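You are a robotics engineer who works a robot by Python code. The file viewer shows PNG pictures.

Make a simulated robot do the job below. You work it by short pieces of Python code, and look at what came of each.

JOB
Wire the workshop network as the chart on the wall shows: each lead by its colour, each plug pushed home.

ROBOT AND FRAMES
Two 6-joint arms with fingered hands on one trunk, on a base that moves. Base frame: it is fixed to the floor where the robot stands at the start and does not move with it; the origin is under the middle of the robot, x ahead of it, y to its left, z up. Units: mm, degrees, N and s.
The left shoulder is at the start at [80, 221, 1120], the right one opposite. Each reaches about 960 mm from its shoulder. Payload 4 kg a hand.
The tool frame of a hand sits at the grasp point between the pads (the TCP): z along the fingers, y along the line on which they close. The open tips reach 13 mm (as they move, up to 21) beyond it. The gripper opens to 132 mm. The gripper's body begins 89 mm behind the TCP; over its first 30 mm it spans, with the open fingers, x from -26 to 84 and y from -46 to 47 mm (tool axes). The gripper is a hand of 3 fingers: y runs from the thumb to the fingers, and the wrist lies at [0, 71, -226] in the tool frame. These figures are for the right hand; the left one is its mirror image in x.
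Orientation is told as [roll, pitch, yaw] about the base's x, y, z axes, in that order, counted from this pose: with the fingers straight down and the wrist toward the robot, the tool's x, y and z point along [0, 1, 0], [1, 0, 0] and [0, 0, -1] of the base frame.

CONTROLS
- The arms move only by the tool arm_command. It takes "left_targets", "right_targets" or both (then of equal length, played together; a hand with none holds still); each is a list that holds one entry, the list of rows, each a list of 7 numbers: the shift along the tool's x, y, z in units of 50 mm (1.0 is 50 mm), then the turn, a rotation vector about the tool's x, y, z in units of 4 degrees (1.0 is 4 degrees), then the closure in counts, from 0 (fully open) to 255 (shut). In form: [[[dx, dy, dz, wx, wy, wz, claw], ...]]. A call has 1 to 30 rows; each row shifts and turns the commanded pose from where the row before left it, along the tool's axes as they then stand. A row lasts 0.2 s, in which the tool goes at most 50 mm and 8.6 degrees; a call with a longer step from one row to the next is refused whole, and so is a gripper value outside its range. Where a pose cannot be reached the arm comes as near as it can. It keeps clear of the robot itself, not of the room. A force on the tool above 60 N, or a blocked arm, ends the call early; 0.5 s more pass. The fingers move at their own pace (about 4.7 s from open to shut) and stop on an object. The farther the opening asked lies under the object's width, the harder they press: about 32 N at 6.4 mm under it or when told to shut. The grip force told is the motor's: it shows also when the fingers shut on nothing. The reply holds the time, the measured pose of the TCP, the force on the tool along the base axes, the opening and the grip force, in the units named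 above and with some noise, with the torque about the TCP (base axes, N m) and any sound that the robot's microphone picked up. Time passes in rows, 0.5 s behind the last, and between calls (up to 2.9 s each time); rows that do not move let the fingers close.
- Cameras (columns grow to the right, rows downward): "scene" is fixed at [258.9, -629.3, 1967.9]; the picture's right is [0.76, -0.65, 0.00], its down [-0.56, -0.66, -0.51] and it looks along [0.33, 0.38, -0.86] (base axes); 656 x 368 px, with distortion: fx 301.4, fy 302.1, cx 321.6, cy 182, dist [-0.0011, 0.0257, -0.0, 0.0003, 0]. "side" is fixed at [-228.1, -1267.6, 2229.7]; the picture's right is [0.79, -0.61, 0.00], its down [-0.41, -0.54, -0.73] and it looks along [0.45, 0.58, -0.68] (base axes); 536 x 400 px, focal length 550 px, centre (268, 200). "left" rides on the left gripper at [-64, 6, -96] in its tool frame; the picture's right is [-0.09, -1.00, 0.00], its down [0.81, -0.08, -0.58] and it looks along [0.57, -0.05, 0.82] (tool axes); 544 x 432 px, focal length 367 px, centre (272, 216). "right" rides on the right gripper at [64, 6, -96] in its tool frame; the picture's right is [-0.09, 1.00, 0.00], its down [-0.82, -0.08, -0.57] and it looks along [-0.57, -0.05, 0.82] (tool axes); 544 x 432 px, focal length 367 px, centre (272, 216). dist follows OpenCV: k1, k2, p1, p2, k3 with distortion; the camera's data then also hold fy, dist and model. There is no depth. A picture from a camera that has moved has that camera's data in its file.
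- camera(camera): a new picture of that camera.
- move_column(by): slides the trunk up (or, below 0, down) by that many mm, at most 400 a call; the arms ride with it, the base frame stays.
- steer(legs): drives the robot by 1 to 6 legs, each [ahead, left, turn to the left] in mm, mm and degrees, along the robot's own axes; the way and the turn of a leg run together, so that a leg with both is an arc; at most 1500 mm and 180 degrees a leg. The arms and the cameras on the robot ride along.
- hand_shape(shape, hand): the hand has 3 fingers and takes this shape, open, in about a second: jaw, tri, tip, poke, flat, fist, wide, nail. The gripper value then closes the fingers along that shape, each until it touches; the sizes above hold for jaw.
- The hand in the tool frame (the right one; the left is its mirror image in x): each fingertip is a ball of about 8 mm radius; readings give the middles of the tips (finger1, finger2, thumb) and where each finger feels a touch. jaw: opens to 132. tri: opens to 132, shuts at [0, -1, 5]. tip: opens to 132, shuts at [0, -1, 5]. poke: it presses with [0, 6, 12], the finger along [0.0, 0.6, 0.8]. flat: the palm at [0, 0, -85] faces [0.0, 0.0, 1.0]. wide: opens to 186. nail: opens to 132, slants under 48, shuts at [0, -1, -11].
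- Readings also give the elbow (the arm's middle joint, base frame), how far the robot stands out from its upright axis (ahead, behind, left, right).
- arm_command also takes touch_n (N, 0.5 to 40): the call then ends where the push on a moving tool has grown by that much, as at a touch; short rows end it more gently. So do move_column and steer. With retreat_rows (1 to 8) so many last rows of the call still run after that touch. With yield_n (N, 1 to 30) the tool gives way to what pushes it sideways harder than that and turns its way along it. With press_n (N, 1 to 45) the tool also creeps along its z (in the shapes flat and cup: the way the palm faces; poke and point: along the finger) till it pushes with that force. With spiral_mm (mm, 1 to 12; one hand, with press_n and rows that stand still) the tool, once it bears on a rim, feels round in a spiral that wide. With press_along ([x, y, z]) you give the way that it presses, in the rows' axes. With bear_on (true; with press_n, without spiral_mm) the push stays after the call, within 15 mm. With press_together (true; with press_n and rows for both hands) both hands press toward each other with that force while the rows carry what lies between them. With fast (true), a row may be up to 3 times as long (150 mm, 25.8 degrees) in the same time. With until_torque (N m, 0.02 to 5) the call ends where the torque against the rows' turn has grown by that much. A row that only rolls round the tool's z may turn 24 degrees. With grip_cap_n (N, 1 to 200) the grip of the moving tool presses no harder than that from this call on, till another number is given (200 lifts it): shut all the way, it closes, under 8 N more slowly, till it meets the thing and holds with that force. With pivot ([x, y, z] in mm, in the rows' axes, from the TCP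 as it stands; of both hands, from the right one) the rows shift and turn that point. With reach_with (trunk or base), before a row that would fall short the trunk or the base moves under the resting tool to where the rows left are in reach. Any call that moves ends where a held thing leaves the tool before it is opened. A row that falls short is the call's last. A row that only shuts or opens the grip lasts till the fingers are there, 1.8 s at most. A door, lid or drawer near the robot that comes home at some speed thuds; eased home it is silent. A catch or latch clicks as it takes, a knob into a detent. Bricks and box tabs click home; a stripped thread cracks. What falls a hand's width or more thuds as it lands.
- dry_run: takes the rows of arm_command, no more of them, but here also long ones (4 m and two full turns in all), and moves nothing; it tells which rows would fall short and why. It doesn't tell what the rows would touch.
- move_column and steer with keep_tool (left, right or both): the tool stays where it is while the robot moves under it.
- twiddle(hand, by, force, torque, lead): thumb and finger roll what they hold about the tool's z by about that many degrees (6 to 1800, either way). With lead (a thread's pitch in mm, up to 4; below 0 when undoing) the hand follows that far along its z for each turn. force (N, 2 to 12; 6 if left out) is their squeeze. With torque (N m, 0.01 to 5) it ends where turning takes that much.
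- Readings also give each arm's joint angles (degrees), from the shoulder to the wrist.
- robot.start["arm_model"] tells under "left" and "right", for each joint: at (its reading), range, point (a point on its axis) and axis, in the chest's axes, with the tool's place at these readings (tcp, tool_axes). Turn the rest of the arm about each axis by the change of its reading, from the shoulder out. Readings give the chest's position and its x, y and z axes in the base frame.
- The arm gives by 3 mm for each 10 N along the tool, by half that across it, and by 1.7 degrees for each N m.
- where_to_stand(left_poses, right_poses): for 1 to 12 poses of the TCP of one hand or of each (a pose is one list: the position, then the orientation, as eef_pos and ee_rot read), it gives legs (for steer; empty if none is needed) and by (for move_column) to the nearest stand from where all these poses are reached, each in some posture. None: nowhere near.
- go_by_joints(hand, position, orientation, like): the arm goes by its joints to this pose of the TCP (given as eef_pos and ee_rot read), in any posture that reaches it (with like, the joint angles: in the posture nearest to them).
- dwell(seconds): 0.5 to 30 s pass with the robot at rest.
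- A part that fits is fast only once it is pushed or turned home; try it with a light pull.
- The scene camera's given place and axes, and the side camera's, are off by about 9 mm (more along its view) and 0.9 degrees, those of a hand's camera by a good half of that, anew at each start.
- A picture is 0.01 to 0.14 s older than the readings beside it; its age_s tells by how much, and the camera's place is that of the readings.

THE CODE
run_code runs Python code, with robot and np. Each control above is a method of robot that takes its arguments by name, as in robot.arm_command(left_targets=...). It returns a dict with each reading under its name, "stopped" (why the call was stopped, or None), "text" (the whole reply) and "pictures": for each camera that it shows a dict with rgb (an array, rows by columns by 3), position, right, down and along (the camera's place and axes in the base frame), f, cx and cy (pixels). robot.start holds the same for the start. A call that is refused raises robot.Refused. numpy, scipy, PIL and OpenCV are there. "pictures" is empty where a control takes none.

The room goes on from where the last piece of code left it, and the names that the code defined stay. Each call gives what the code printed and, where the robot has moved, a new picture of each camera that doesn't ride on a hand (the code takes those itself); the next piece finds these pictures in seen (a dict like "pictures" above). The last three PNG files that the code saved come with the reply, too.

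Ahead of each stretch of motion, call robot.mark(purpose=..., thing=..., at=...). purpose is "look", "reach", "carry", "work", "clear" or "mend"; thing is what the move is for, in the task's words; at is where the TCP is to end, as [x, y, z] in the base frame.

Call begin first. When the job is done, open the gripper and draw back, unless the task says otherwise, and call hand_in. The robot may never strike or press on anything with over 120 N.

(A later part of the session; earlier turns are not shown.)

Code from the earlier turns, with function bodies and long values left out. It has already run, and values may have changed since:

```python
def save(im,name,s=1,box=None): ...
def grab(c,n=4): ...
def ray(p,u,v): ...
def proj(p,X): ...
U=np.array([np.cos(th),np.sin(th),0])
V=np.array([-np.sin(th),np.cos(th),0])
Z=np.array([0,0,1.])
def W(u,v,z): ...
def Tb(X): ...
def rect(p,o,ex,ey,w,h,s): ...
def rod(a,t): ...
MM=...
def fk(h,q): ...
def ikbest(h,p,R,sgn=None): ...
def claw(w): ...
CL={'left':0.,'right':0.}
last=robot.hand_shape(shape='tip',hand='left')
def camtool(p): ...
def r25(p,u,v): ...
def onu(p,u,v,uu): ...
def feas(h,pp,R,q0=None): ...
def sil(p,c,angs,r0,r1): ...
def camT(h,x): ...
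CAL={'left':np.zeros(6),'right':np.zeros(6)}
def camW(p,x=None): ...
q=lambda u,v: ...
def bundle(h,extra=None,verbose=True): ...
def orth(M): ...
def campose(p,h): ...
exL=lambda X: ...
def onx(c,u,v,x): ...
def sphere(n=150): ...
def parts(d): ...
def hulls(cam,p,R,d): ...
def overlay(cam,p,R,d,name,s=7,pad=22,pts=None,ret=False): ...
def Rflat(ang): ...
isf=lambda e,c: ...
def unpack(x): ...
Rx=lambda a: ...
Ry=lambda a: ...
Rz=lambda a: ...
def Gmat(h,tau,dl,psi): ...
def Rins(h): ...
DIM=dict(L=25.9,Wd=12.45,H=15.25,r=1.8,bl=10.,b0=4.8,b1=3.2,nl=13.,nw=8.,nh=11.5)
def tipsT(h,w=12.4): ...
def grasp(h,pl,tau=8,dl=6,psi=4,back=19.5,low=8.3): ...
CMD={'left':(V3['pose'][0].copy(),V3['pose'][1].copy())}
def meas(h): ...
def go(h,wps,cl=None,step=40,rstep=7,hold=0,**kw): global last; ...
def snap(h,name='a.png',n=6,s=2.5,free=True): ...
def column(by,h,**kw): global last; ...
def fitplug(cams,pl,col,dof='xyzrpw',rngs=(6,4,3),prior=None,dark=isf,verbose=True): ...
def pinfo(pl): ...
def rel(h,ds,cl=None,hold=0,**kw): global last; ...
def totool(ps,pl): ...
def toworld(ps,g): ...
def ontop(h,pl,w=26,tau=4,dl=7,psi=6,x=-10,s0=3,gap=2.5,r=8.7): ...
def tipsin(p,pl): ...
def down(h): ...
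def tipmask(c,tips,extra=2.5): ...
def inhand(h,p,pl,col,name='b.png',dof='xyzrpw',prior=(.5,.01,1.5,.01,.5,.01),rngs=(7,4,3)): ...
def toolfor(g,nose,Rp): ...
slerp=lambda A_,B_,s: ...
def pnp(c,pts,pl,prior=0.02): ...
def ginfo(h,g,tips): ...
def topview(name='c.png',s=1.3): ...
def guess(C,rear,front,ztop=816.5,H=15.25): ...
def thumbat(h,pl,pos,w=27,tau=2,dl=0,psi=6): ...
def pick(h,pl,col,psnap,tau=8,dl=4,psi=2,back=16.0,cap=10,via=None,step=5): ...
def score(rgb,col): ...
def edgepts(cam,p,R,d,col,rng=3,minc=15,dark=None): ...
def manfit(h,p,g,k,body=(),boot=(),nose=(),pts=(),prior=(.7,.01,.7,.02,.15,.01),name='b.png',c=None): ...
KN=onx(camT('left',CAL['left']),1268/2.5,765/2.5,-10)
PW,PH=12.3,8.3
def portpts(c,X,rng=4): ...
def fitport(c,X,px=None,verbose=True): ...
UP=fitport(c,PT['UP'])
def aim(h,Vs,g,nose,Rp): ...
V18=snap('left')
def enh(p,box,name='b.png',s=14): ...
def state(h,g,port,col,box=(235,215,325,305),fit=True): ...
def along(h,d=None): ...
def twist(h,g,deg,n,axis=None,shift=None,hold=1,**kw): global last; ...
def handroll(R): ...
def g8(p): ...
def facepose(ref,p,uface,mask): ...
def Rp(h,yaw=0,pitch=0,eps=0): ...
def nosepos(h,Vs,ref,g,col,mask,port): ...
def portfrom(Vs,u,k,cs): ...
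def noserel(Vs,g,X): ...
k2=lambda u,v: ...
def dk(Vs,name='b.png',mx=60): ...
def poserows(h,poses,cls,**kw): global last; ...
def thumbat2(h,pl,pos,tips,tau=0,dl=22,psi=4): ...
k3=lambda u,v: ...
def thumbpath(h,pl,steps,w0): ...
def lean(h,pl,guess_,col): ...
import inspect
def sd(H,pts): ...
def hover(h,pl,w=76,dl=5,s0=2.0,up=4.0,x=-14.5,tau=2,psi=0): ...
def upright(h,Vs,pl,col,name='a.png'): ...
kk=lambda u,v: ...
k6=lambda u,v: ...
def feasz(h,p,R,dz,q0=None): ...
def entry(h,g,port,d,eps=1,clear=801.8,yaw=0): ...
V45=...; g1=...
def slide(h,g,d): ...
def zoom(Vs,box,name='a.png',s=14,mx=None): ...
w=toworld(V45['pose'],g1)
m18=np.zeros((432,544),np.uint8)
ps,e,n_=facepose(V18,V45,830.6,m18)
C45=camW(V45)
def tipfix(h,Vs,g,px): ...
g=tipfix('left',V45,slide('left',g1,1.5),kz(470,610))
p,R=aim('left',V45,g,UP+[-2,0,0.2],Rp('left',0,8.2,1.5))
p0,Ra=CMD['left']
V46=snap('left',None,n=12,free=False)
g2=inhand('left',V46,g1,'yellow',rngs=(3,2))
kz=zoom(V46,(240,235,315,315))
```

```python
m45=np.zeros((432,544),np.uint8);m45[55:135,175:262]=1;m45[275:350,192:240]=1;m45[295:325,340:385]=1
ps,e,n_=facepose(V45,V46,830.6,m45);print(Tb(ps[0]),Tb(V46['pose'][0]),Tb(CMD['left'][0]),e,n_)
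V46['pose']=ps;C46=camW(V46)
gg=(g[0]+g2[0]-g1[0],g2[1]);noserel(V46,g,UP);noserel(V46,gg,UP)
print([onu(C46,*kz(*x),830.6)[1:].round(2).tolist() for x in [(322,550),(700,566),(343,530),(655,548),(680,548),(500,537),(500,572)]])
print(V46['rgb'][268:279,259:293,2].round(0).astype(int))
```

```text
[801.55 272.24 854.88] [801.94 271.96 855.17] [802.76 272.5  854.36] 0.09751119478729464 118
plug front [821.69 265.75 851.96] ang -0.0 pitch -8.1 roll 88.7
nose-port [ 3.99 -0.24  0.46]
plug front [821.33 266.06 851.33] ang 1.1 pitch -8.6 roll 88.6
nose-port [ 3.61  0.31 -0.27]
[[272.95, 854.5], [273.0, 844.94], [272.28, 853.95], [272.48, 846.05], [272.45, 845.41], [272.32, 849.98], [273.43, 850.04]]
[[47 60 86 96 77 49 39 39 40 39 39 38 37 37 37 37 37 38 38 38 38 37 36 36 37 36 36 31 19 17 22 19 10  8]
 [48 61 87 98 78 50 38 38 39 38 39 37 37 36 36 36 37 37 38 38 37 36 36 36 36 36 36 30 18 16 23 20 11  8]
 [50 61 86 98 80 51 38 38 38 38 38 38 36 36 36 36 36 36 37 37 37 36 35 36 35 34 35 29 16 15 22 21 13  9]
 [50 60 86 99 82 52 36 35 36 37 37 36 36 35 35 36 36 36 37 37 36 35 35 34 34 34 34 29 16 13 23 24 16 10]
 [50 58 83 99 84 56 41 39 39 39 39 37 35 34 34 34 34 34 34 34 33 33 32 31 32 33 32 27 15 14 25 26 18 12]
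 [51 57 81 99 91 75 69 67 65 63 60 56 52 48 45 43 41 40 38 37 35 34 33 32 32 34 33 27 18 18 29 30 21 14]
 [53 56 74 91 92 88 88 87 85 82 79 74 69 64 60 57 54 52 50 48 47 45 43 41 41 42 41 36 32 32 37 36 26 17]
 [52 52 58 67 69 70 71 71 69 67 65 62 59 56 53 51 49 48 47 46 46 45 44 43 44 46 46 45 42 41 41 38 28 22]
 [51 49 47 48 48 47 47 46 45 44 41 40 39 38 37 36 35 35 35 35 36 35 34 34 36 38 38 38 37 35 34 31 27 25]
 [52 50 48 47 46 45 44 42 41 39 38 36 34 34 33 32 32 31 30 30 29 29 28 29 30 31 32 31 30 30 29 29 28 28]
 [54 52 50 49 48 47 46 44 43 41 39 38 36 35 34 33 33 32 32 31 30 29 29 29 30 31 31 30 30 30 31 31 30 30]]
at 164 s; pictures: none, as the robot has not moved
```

```python
def level(h,g,steps,**kw):
    "steps: (advance, sideways, up, pitch taken off, roll taken off), counted from now, about the nose"
    p0,Ra=CMD[h];piv=p0+Ra@(g[0]+10*g[1][:,0]);sg=1 if h=='left' else -1;L=[]
    for a,s,z,dp,dr in steps:
        dR=rod(V,np.radians(-dp))@rod(U,np.radians(dr*sg));L.append((piv+dR@(p0-piv)+W(a,s,z),dR@Ra))
    if kw.pop('dry',False): return L
    poserows(h,L,CL[h],**kw);print(last[h+'_fingertips'],last.get(h+'_touch'),Tb(last[h+'_wrist_torque']))
    print([l for l in last['text'].split('\n') if not l.startswith(('left','right','time','trunk','robot x','stands','chest'))])
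st=[(1.1*i,-min(.3,.15*i),0.03*i,0.8*i,0.5*i) for i in range(1,7)]
for p,R in level('left',gg,st,dry=True): print(Tb(p),handroll(R).round(1),((p+R@KN)[2]-9.4+ps[0][2]-CMD['left'][0][2]).round(1))
level('left',gg,st,touch_n=14)
V47=snap('left',None,n=12,free=False);g3=inhand('left',V47,g2,'yellow',rngs=(3,2))
ps,e,n_=facepose(V45,V47,830.6,m45);print(Tb(ps[0]),Tb(CMD['left'][0]),e,n_);V47['pose']=ps
gg=(g[0]+g3[0]-g1[0],g3[1]);noserel(V47,gg,UP);kz=zoom(V47,(240,225,315,305))
```

```text
[803.79 272.31 854.03] 85.8 801.9
[804.83 272.11 853.69] 85.4 801.9
[805.87 272.07 853.36] 85.0 801.9
[806.91 272.02 853.02] 84.6 801.9
[807.96 271.97 852.69] 84.2 801.9
[809.02 271.93 852.35] 83.8 802.0
t 166.0 stop None | uvz [806.33 271.14 851.3 ] ang 7.1 tilt 3.7 roll 82.8 F [-8.21 -0.39  1.  ] w 10.3 g 5.7
   meas-cmd [-2.83 -0.54 -1.48]
[[-11.7, 12.0, 5.2], [11.7, 10.8, 5.0], [0.2, -14.3, 4.0]] [[-8.8, 8.0, 6.3], [10.9, 4.9, 4.6], [1.1, -6.6, 3.1]] [ 0.01 -0.03 -0.02]
[]
fit xyzrpw [-0.15  0.04  0.07 -2.99  1.25  1.69] res 0.19 [87]
in hand: front [17.42 -2.32  7.83] psi,tau,delta [5.86 4.69 4.94] 
tips in plug frame [[-30.5, 11.4, 1.0], [-7.2, 12.6, -1.2], [-16.3, -13.3, -3.4]]
crop 229 120 7
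[806.12 271.35 852.14] [809.02 271.93 852.35] 0.10653024314380843 118
plug front [826.01 265.57 850.19] ang 2.8 pitch -2.5 roll 88.5
nose-port [ 8.41  0.2  -0.04]
at 166 s; pictures: scene, side, b.png, a.png
```

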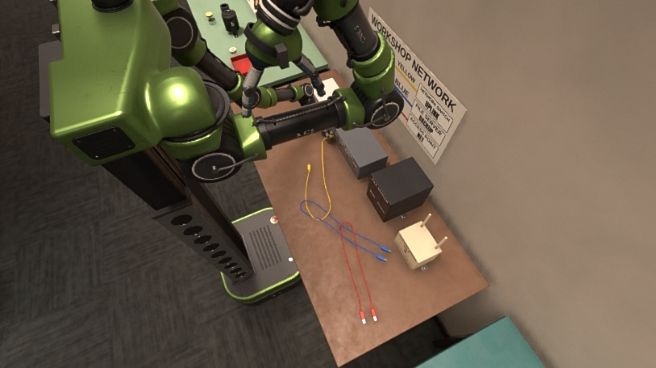

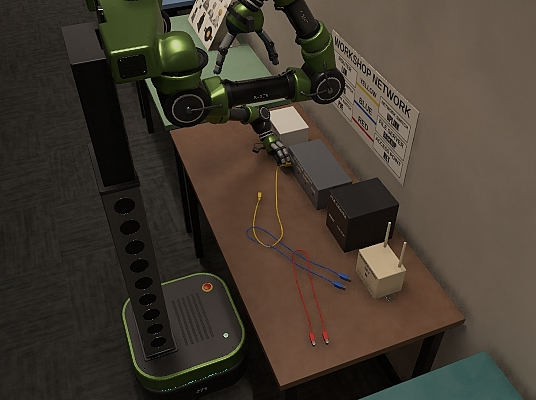

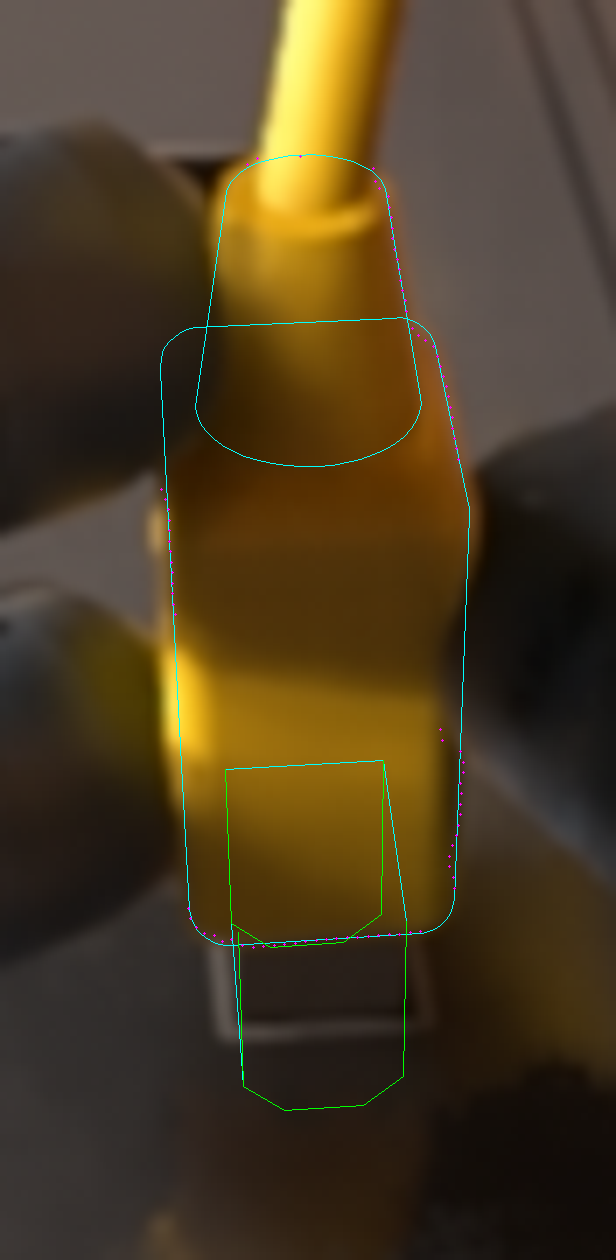

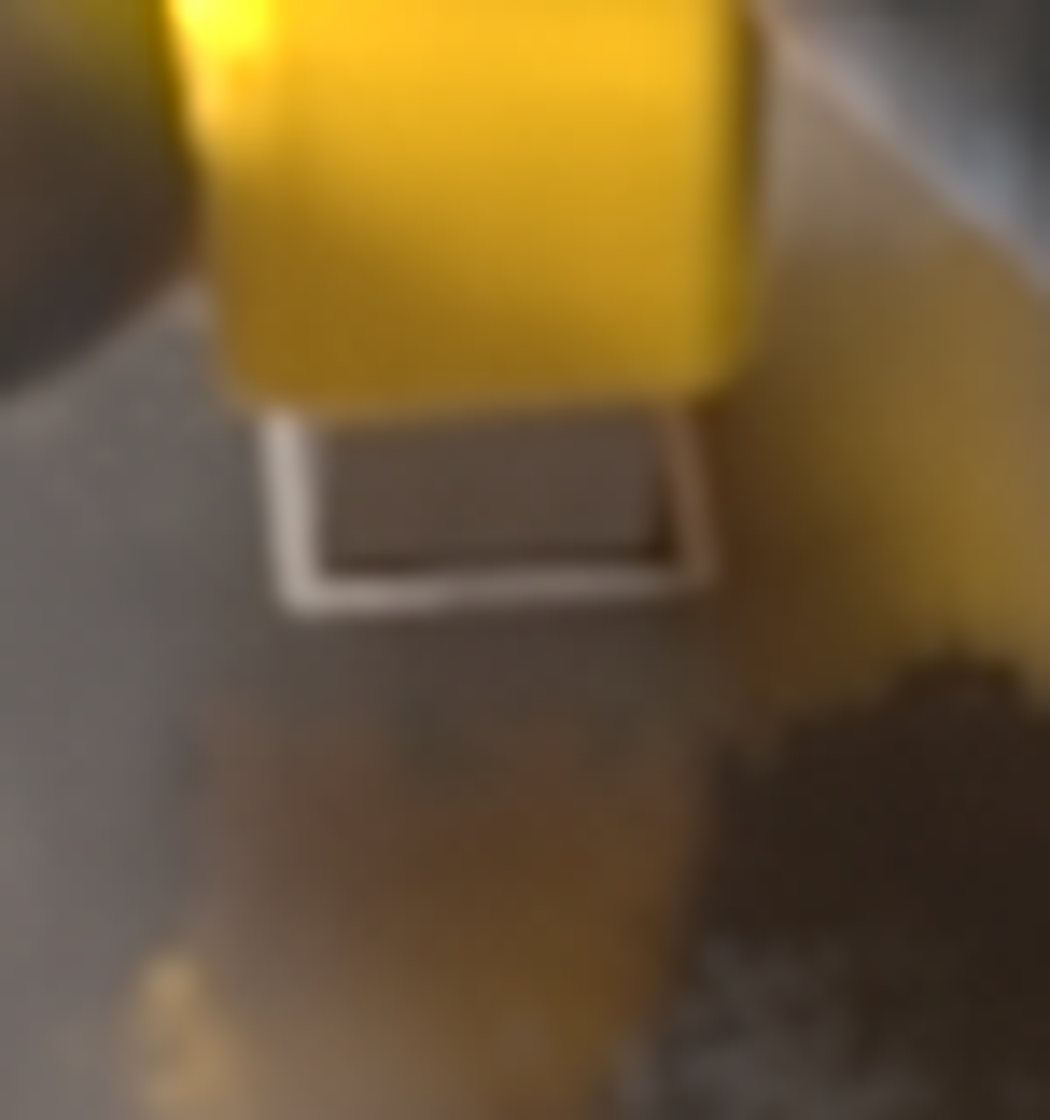

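```python
st=[(1.2*i,0.1*min(i,4),0,0.3*min(i,4),0.25*min(i,4)) for i in range(1,9)]
level('left',gg,st,touch_n=13)
def look(h,ref,mask,g0,gref,gprev,port,col,box=(240,225,315,305)):
    Vs=snap(h,None,n=12,free=False);gn=inhand(h,Vs,gprev,col,rngs=(3,2))
    ps,e,n_=facepose(ref,Vs,port[0],mask);print(Tb(ps[0]),Tb(CMD[h][0]),e,n_);Vs['pose']=ps
    gg=(g0[0]+gn[0]-gref[0],gn[1]);noserel(Vs,gg,port);zoom(Vs,box);return Vs,gn,gg
V48,g4,gg=look('left',V45,m45,g,g1,g3,UP,'yellow')
```

```text
t 168.0 stop None | uvz [813.08 271.94 849.5 ] ang 6.5 tilt 5.3 roll 81.2 F [-13.16   0.88  -0.6 ] w 9.1 g 5.7
   meas-cmd [-5.19  0.47 -1.94]
[[-11.8, 13.0, 5.0], [11.7, 10.8, 5.0], [0.2, -14.3, 4.0]] [[-11.5, 6.9, 5.6], [15.3, 9.3, 7.5], [0.3, -8.2, 2.7]] [-0.04 -0.11 -0.08]
[]
fit xyzrpw [-0.04 -1.36  0.   -2.62  0.01 -4.33] res 0.12 [14]
in hand: front [17.11 -4.64  8.02] psi,tau,delta [10.4   4.32  7.54] 
tips in plug frame [[-31.6, 12.4, 1.5], [-8.2, 14.5, -0.6], [-15.3, -12.0, -4.0]]
crop 230 120 7
[813.28 272.81 851.46] [818.58 272.29 851.82] 0.19310488502866008 118
plug front [833.07 267.01 847.63] ang 2.5 pitch -5.2 roll 90.2
nose-port [15.43  1.59 -3.21]
at 168 s; pictures: scene, side, b.png, a.png
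```

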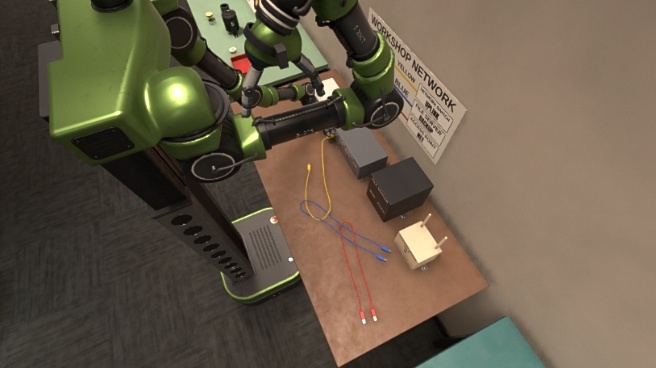

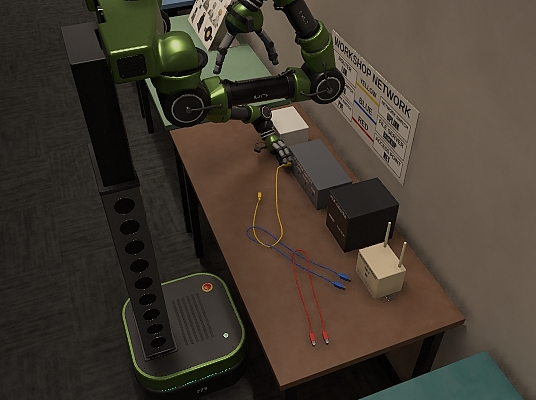

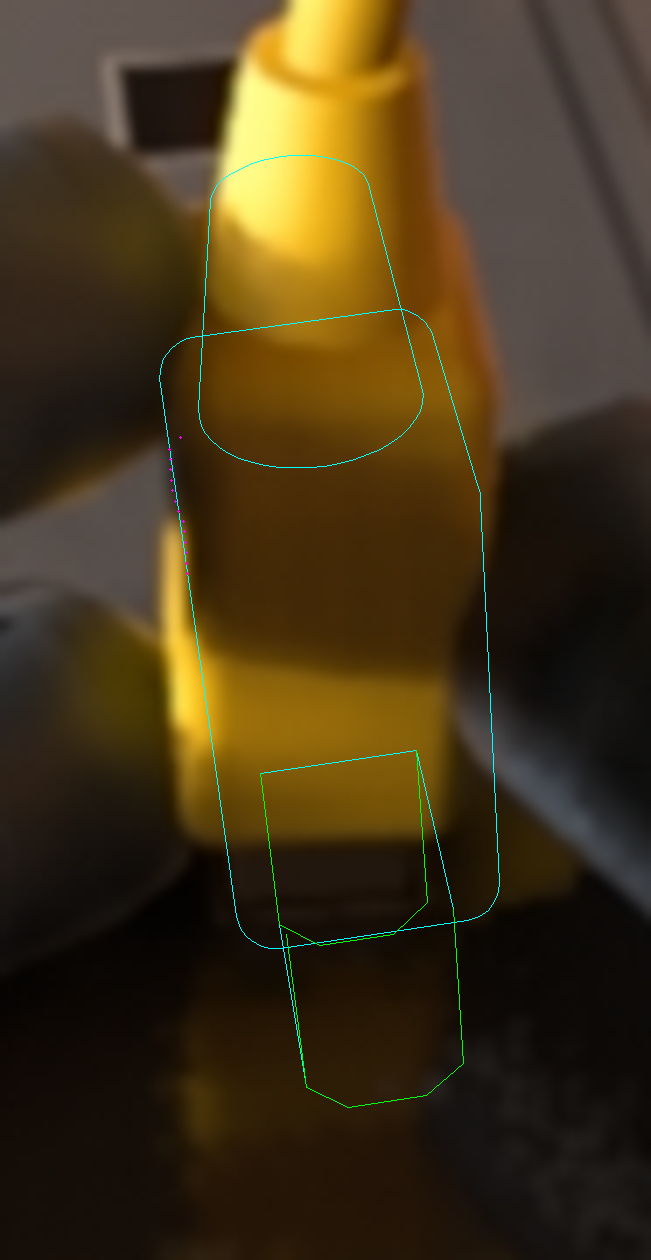

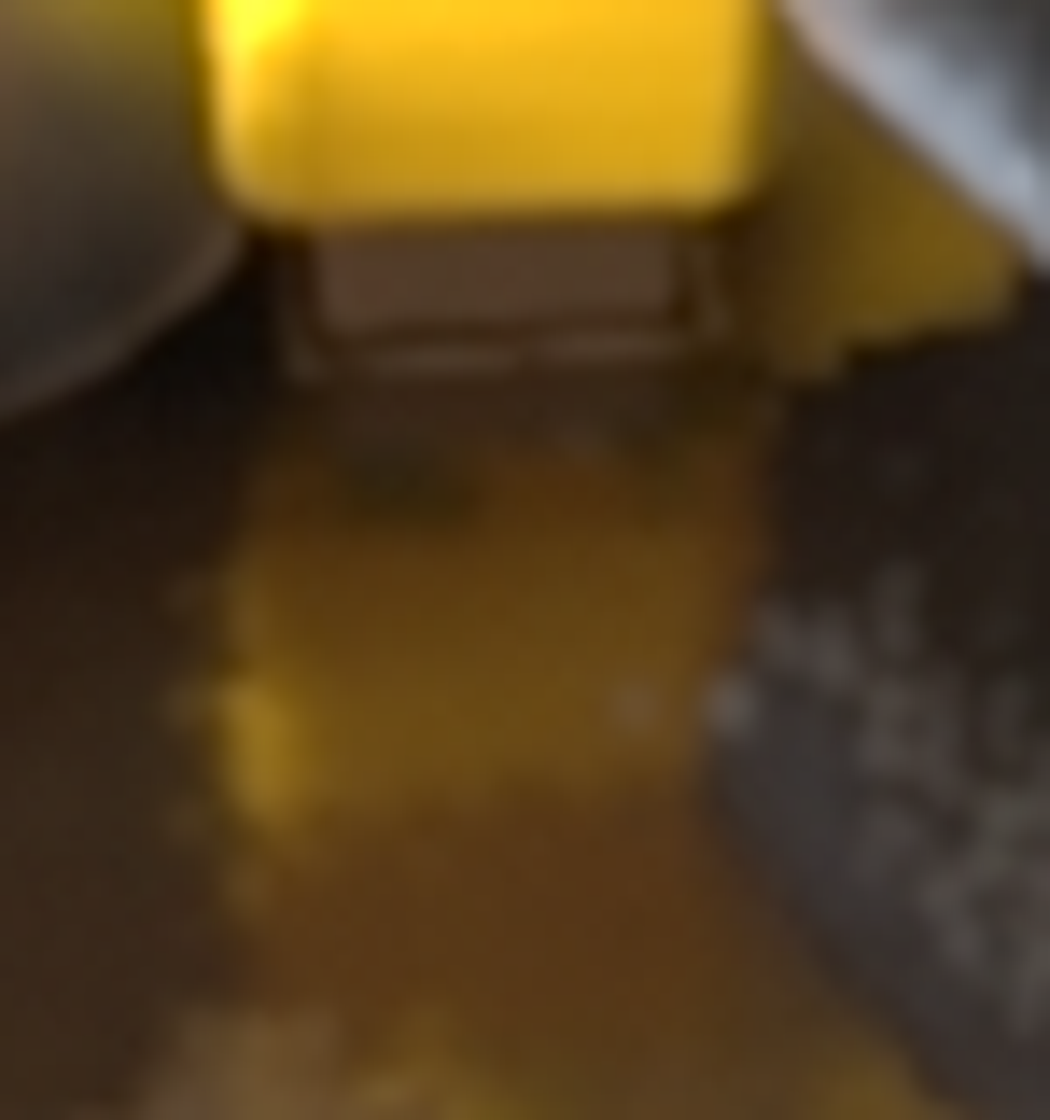

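```python
robot.mark(purpose='mend',thing='yellow lead, first plug: grip further back',at=[float(x) for x in W(807,272,851)])
L=level('left',g,[(-3,0,0,0,.7),(-6.2,0,0,0,1.5),(-6.6,0,0,0,1.5),(-9.5,0,0,0,1.5),(-12.4,0,0,0,1.3),(-12.4,0,0,0,1),(-12.4,0,0,0,0),(-12.4,0,0,0,-.6)],dry=True)
poserows('left',L,[255]+[claw(14)]*4+[255]*3,grip_cap_n=18);print(last['left_fingertips'],last.get('left_touch'))
V49,g4,gg=look('left',V45,m45,g,g1,(g3[0]+[1,0,0],g3[1]),UP,'yellow')
```

```text
t 170.0 stop None | uvz [806.15 271.4  851.4 ] ang 7.4 tilt 5.1 roll 81.6 F [ 1.17 -0.81  2.  ] w 11.7 g 17.7
   meas-cmd [ 0.65 -0.6  -0.26]
[[-12.0, 8.9, 3.3], [11.4, 10.2, 4.8], [-0.6, -13.5, 3.2]] [[-9.3, 5.0, 5.2], [11.1, 4.3, 5.1], [0.3, -7.7, 2.0]]
fit xyzrpw [ 0.85 -1.45  0.99  2.18  0.11  1.58] res 0.26 [54]
in hand: front [19.07 -3.4   8.95] psi,tau,delta [4.1  4.78 2.75] 
tips in plug frame [[-32.2, 10.3, -2.4], [-8.9, 13.2, -2.8], [-19.4, -11.2, -4.6]]
crop 235 123 7
[806.67 271.62 852.37] [806.18 272.31 851.75] 0.15575763183708347 118
plug front [828.48 265.17 849.77] ang 3.0 pitch 0.4 roll 85.7
nose-port [10.89 -0.15  0.21]
at 170 s; pictures: scene, side, b.png, a.png
```

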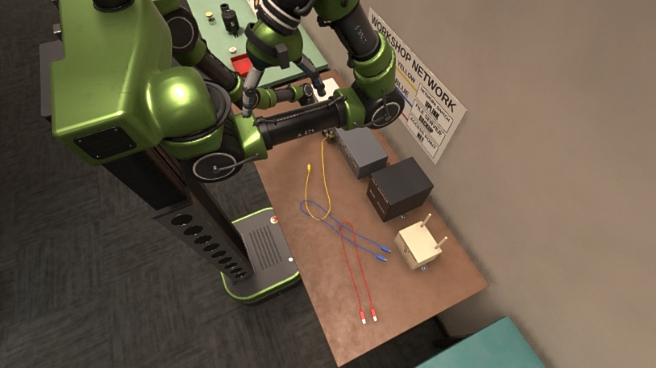

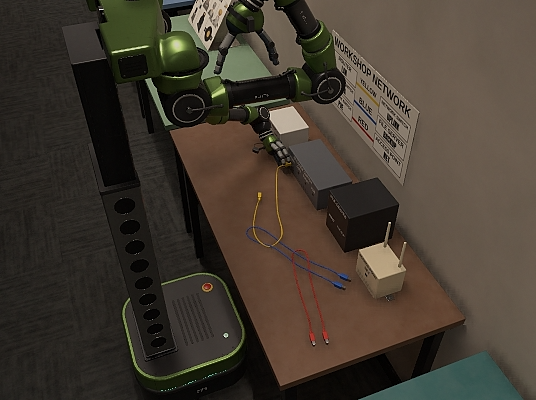

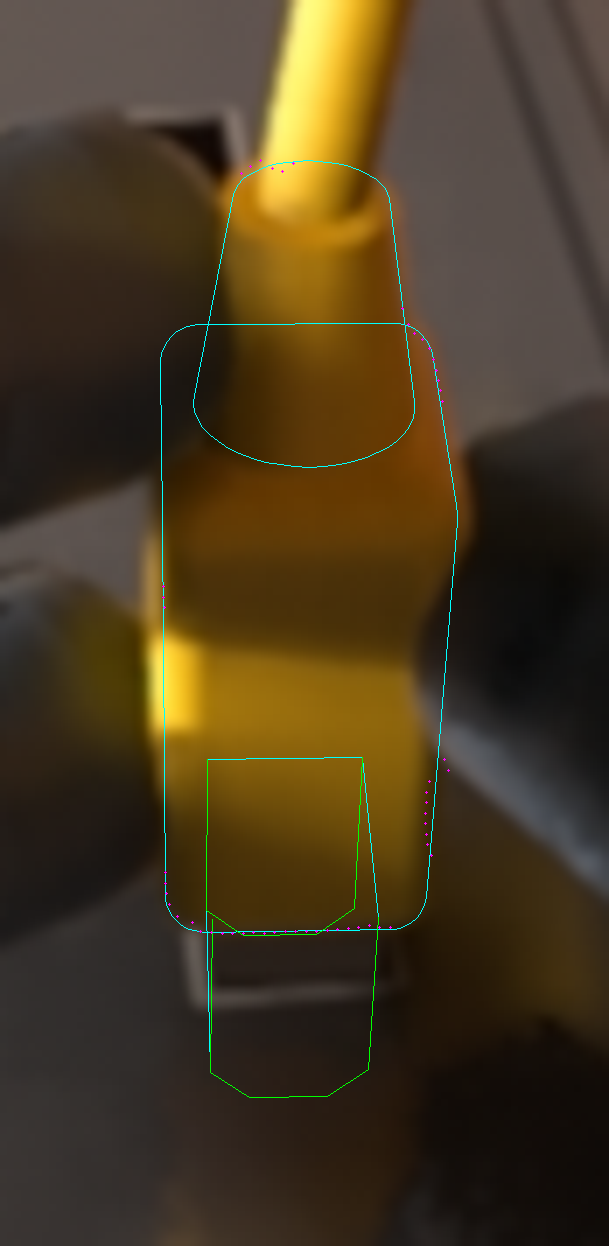

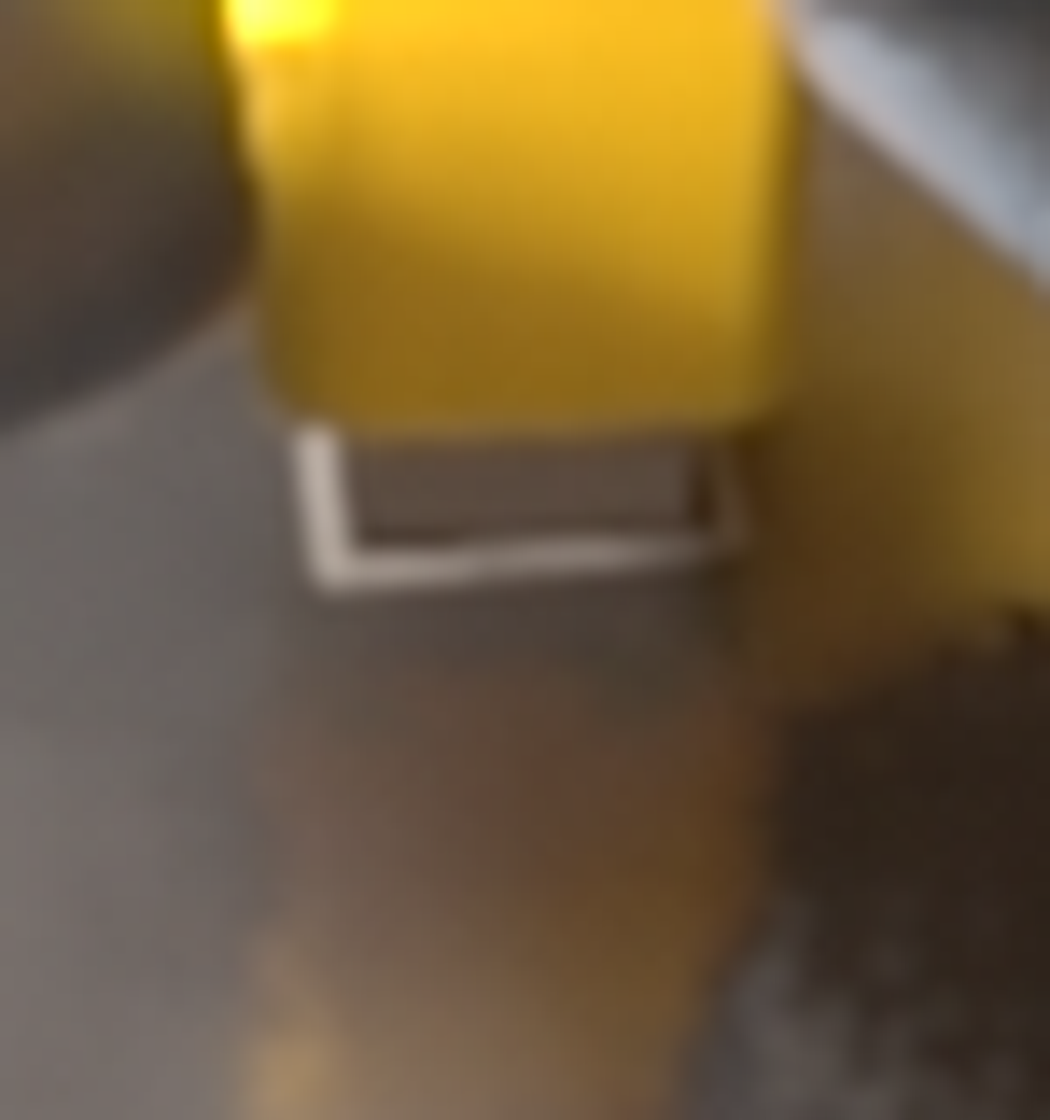

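```python
robot.mark(purpose='work',thing='yellow lead, first plug: push home in switch UPLINK',at=[float(x) for x in W(812,272,852)])
level('left',g,[(1.5*i,0.04*i,0.06*i,0,0) for i in range(1,11)],touch_n=24)
V50,g5,gg=look('left',V45,m45,g,g1,g4,UP,'yellow')
```

```text
t 172.4 stop None | uvz [811.98 270.69 851.8 ] ang 6.8 tilt 4.8 roll 81.6 F [-21.11  -0.06   8.8 ] w 11.2 g 18.0
   meas-cmd [-8.46 -1.48 -0.78]
[[-11.2, 9.5, 4.4], [11.4, 10.2, 4.8], [0.5, -13.0, 2.3]] [[-9.0, 6.1, 5.0], [12.5, 6.0, 5.3], [0.2, -6.9, 1.8]] [0.2  0.03 0.  ]
['heard: snap']
fit xyzrpw [-0.81  1.   -0.03  2.59 -0.15  0.36] res 0.08 [34]
in hand: front [18.34 -2.27  8.84] psi,tau,delta [3.52 5.1  0.17] 
tips in plug frame [[-30.5, 9.9, -1.8], [-8.0, 12.0, -3.4], [-17.7, -11.8, -5.0]]
crop 231 121 7
[812.36 272.01 851.29] [821.18 272.71 852.35] 0.17156647480446452 117
plug front [833.29 265.25 849.65] ang 2.3 pitch 0.5 roll 83.1
nose-port [15.71 -0.21  0.12]
at 172 s; pictures: scene, side, b.png, a.png
```

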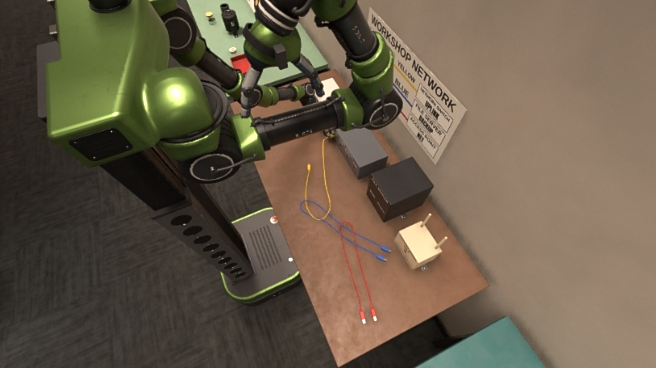

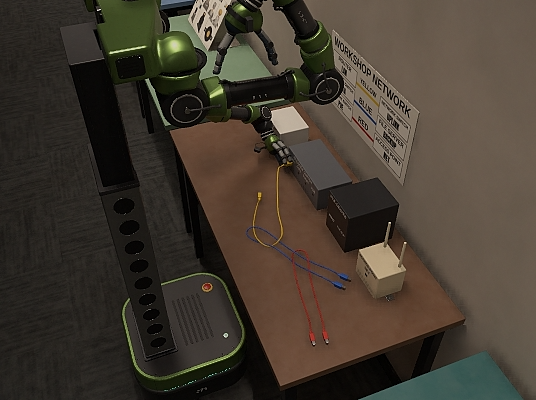

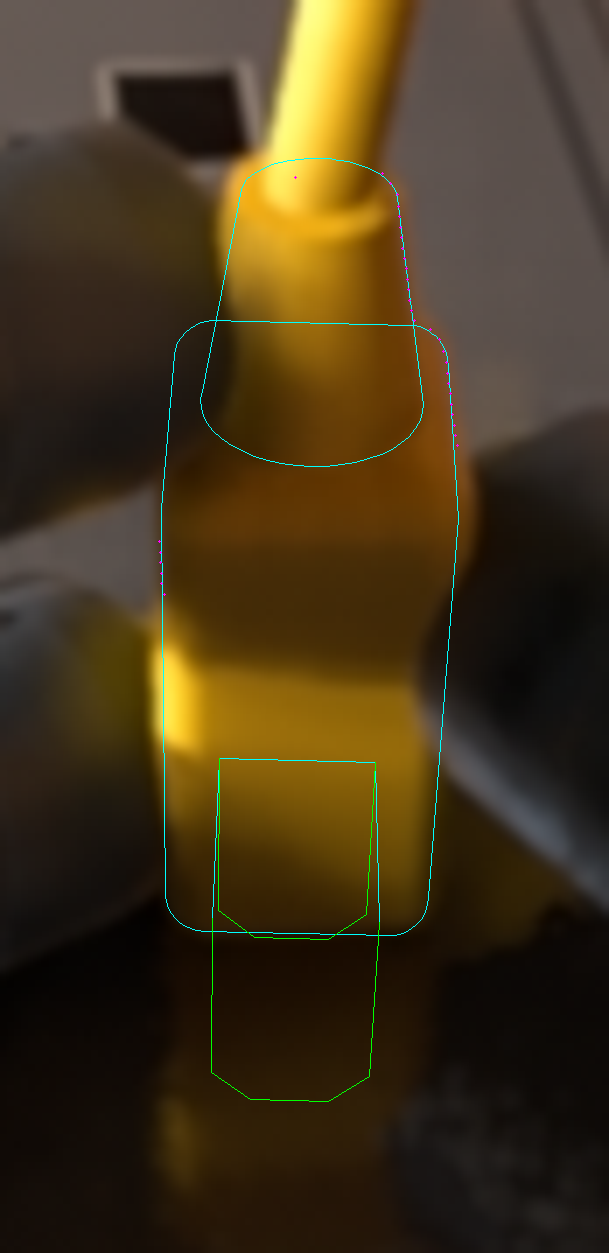

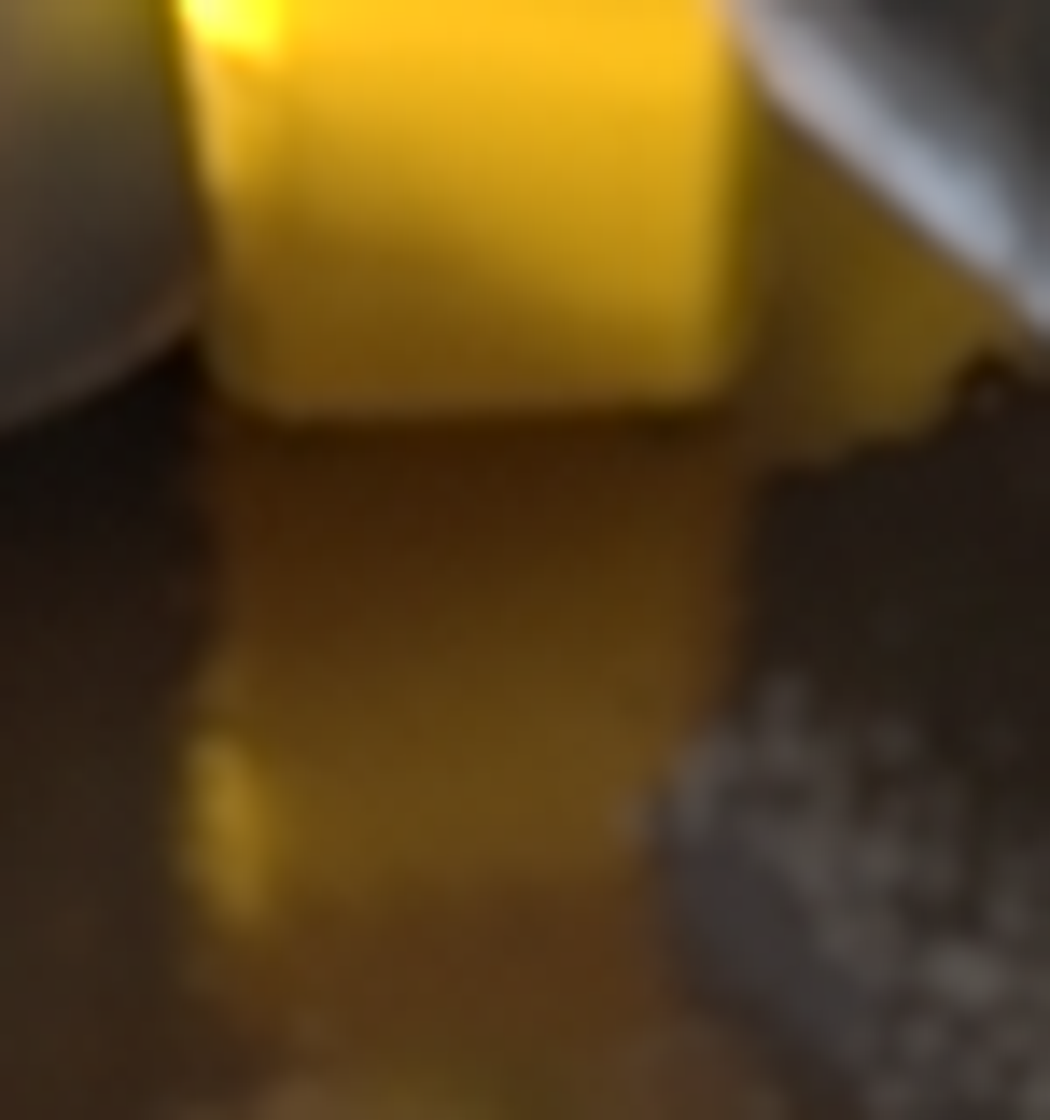

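```python
DIM['nl']=14.0
robot.mark(purpose='work',thing='yellow lead, first plug: light pull to check it',at=[float(x) for x in W(811,272,852)])
level('left',g,[(-4,-.1,-.2,0,.7),(-8,-.3,-.5,0,1.3),(-11,-.4,-.7,0,1.5),(-12.5,-.4,-.7,0,1.5)])
V51,g6,gg=look('left',V45,m45,g1,g1,g5,UP,'yellow')
```

```text
t 173.6 stop None | uvz [810.35 270.22 851.6 ] ang 7.1 tilt 5.4 roll 80.4 F [ 2.79 -2.11  0.4 ] w 11.5 g 17.7
   meas-cmd [ 2.93 -0.93 -0.89]
[[-11.2, 9.5, 4.4], [11.4, 10.2, 4.8], [0.0, -14.3, 1.8]] [[-10.5, 4.8, 4.9], [10.8, 5.1, 5.3], [1.0, -8.6, 2.4]] [-0.07 -0.04  0.  ]
[]
fit xyzrpw [ 0.66 -0.25 -0.25 -2.34  0.35 -0.86] res 0.10 [45]
in hand: front [18.99 -2.76  8.58] psi,tau,delta [4.57 4.58 2.49] 
tips in plug frame [[-31.3, 10.0, -1.2], [-8.8, 12.4, -2.6], [-18.6, -12.8, -5.7]]
crop 233 123 7
[811.43 271.66 851.64] [808.68 272.26 851.81] 0.20483958418996906 117
plug front [831.56 266.01 849.5 ] ang 3.1 pitch 0.3 roll 84.2
nose-port [13.97  0.72 -0.07]
at 174 s; pictures: scene, side, b.png, a.png
```

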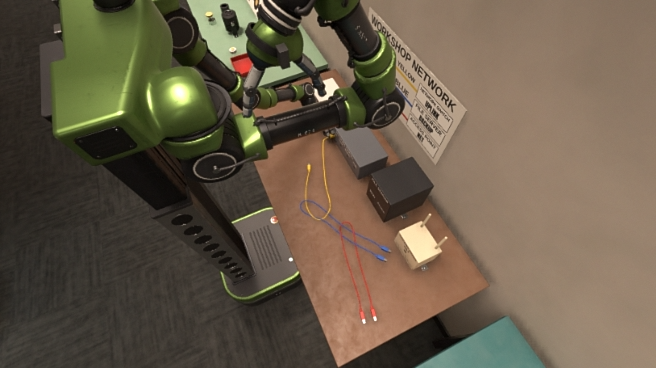

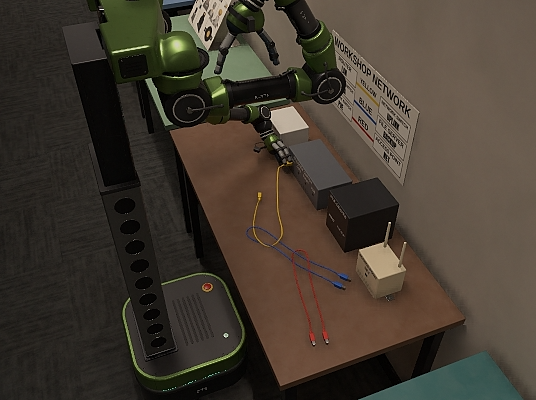

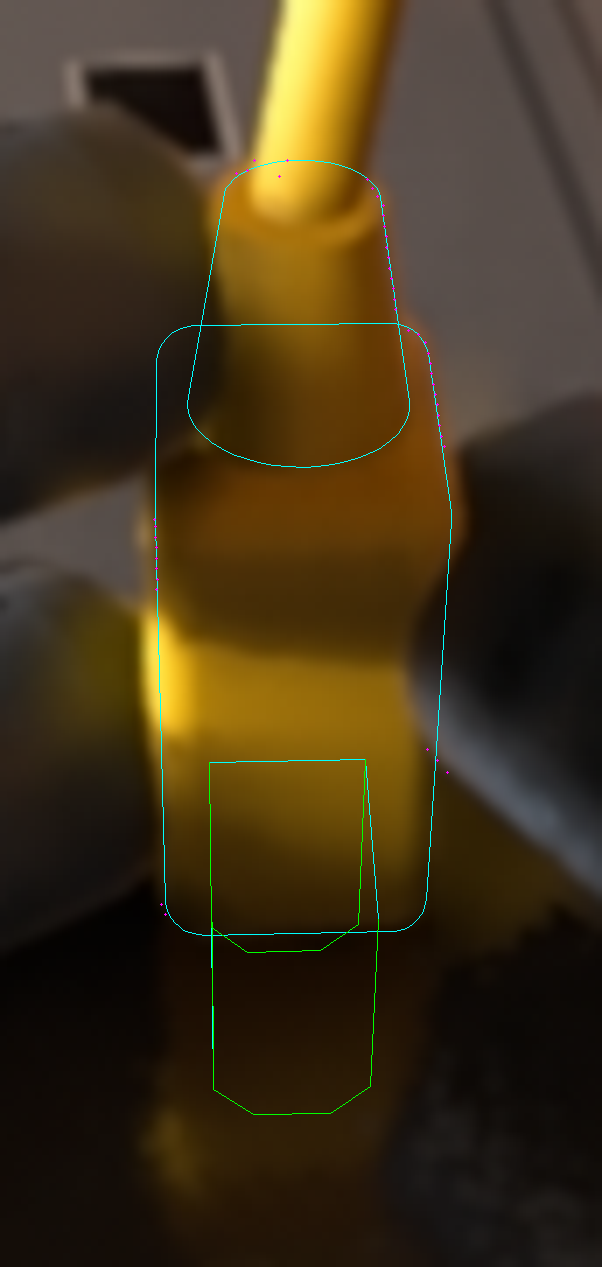

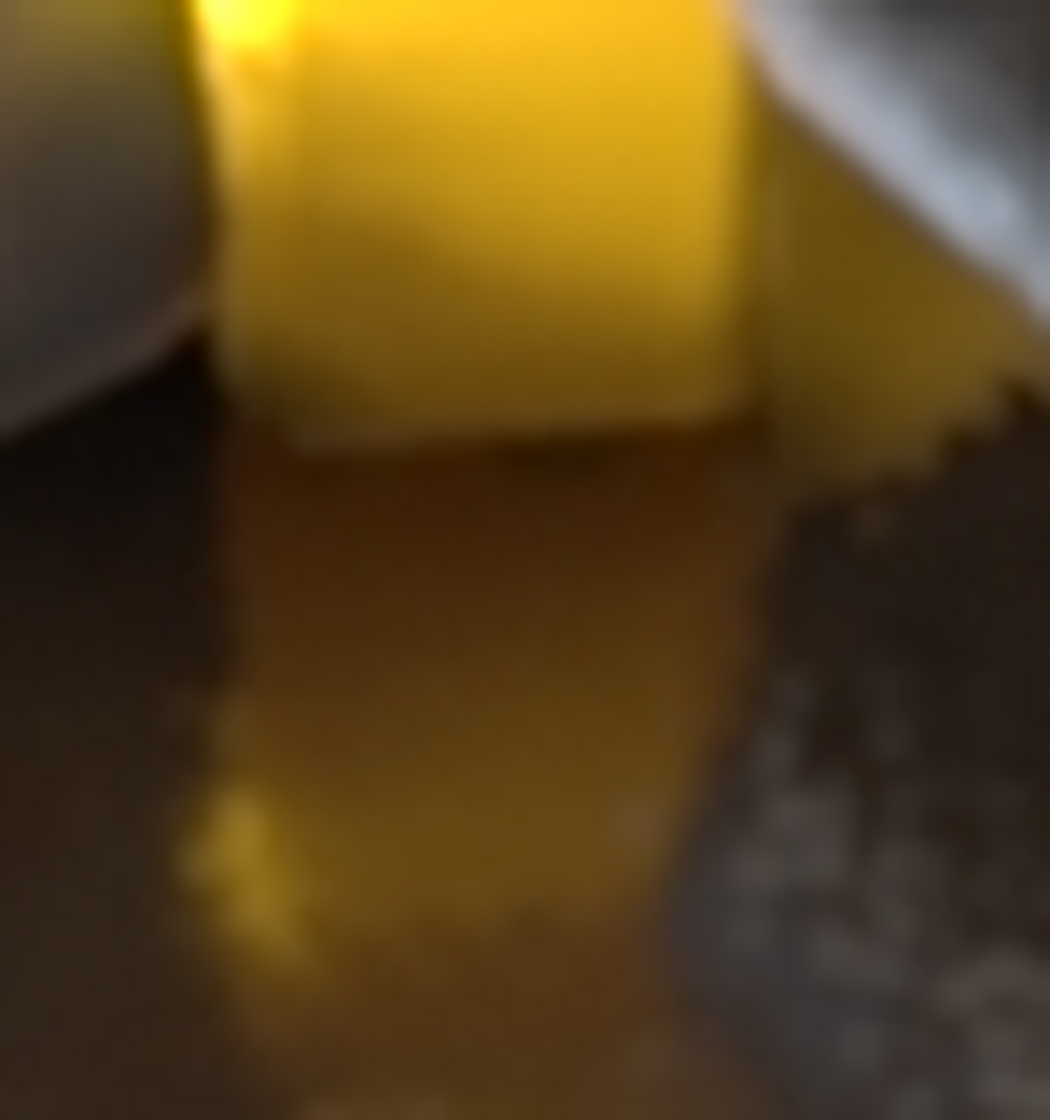

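```python
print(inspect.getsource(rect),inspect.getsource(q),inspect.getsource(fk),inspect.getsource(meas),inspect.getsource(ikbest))
topview('c.png')
print(Tb(last['chest position']),last['trunk travel left (down, up)'],last['left_joint angles'],last['right_joint angles'],MM['right']['rg'].tolist())
gN={h:(np.array([17.8*s,-2.0,8.3]),Gmat(h,6.5,2,5.5).T) for h,s in (('left',1),('right',-1))}
LAN=np.array([828.6,435,849.6])
Bp=(W(668,182,808.4),Rflat(70));gp,gR,_=grasp('left',Bp,6,8,2.5,17,9)
_,pL,RL=entry('left',gN['left'],LAN,0,eps=1.5)
pH,RH=toolfor(gN['left'],LAN+[22,0,0],Rp('left',0,0,5))
for dz in (100,80,40,0,-40,-80,-120):
    print(dz,feasz('left',gp,gR,dz,[-30,10,0,80,-30,-100,-100]),feasz('left',gp+30*Z,gR,dz,[-30,10,0,80,-30,-100,-100]),feasz('left',pL,RL,dz),feasz('left',pH,RH,dz))
```

```text
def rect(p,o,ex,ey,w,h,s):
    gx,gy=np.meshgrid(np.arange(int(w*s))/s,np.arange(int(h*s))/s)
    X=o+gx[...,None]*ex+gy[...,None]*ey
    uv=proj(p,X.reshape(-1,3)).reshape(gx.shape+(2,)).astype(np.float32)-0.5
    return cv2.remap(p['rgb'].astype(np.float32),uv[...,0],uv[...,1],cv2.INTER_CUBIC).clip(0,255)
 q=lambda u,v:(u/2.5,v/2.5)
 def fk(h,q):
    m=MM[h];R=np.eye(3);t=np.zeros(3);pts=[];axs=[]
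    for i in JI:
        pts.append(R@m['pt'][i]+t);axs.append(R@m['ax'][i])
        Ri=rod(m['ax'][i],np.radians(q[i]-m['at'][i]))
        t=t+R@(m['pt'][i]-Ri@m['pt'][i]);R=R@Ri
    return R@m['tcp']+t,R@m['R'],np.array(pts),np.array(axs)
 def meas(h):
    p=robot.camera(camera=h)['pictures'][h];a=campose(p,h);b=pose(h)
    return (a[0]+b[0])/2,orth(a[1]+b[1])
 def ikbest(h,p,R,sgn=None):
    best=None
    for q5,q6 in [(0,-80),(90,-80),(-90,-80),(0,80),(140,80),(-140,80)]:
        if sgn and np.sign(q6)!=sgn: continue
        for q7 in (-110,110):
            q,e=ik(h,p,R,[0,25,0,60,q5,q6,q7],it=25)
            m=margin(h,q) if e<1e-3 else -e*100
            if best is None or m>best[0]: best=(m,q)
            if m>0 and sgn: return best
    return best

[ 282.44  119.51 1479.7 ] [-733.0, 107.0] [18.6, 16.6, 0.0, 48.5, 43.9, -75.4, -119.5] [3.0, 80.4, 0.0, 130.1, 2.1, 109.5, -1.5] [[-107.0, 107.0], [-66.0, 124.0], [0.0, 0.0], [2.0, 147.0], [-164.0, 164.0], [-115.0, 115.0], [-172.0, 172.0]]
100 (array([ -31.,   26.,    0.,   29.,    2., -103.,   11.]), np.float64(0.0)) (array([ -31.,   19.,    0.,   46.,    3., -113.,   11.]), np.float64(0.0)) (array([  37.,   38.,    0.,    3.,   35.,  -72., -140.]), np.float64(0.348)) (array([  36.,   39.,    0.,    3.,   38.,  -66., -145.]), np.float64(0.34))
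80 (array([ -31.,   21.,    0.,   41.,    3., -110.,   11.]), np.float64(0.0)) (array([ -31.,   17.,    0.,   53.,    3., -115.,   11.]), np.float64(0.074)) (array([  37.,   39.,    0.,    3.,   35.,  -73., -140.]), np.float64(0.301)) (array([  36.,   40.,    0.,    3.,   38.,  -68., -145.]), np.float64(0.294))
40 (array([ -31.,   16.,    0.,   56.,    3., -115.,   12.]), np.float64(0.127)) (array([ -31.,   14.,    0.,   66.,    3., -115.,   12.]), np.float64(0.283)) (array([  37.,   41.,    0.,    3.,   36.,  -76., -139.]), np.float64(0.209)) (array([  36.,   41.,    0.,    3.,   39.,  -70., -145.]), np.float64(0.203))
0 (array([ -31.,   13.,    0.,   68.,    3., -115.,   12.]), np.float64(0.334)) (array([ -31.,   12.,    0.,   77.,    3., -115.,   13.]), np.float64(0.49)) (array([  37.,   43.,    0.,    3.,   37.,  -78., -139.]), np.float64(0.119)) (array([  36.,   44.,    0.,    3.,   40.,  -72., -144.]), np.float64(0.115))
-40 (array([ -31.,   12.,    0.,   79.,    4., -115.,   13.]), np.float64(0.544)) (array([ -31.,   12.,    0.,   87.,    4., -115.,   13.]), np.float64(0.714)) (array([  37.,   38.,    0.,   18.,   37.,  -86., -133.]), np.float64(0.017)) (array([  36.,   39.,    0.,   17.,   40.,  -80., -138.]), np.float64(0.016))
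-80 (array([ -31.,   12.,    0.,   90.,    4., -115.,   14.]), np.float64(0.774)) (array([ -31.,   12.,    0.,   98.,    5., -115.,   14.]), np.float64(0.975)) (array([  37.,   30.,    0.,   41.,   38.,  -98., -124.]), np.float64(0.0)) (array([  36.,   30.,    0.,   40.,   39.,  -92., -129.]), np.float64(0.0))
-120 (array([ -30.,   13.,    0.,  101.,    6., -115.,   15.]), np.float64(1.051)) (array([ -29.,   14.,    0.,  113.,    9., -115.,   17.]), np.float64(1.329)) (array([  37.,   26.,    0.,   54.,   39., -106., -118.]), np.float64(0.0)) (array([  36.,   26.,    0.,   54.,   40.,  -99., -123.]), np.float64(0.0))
at 174 s; pictures: c.png
```

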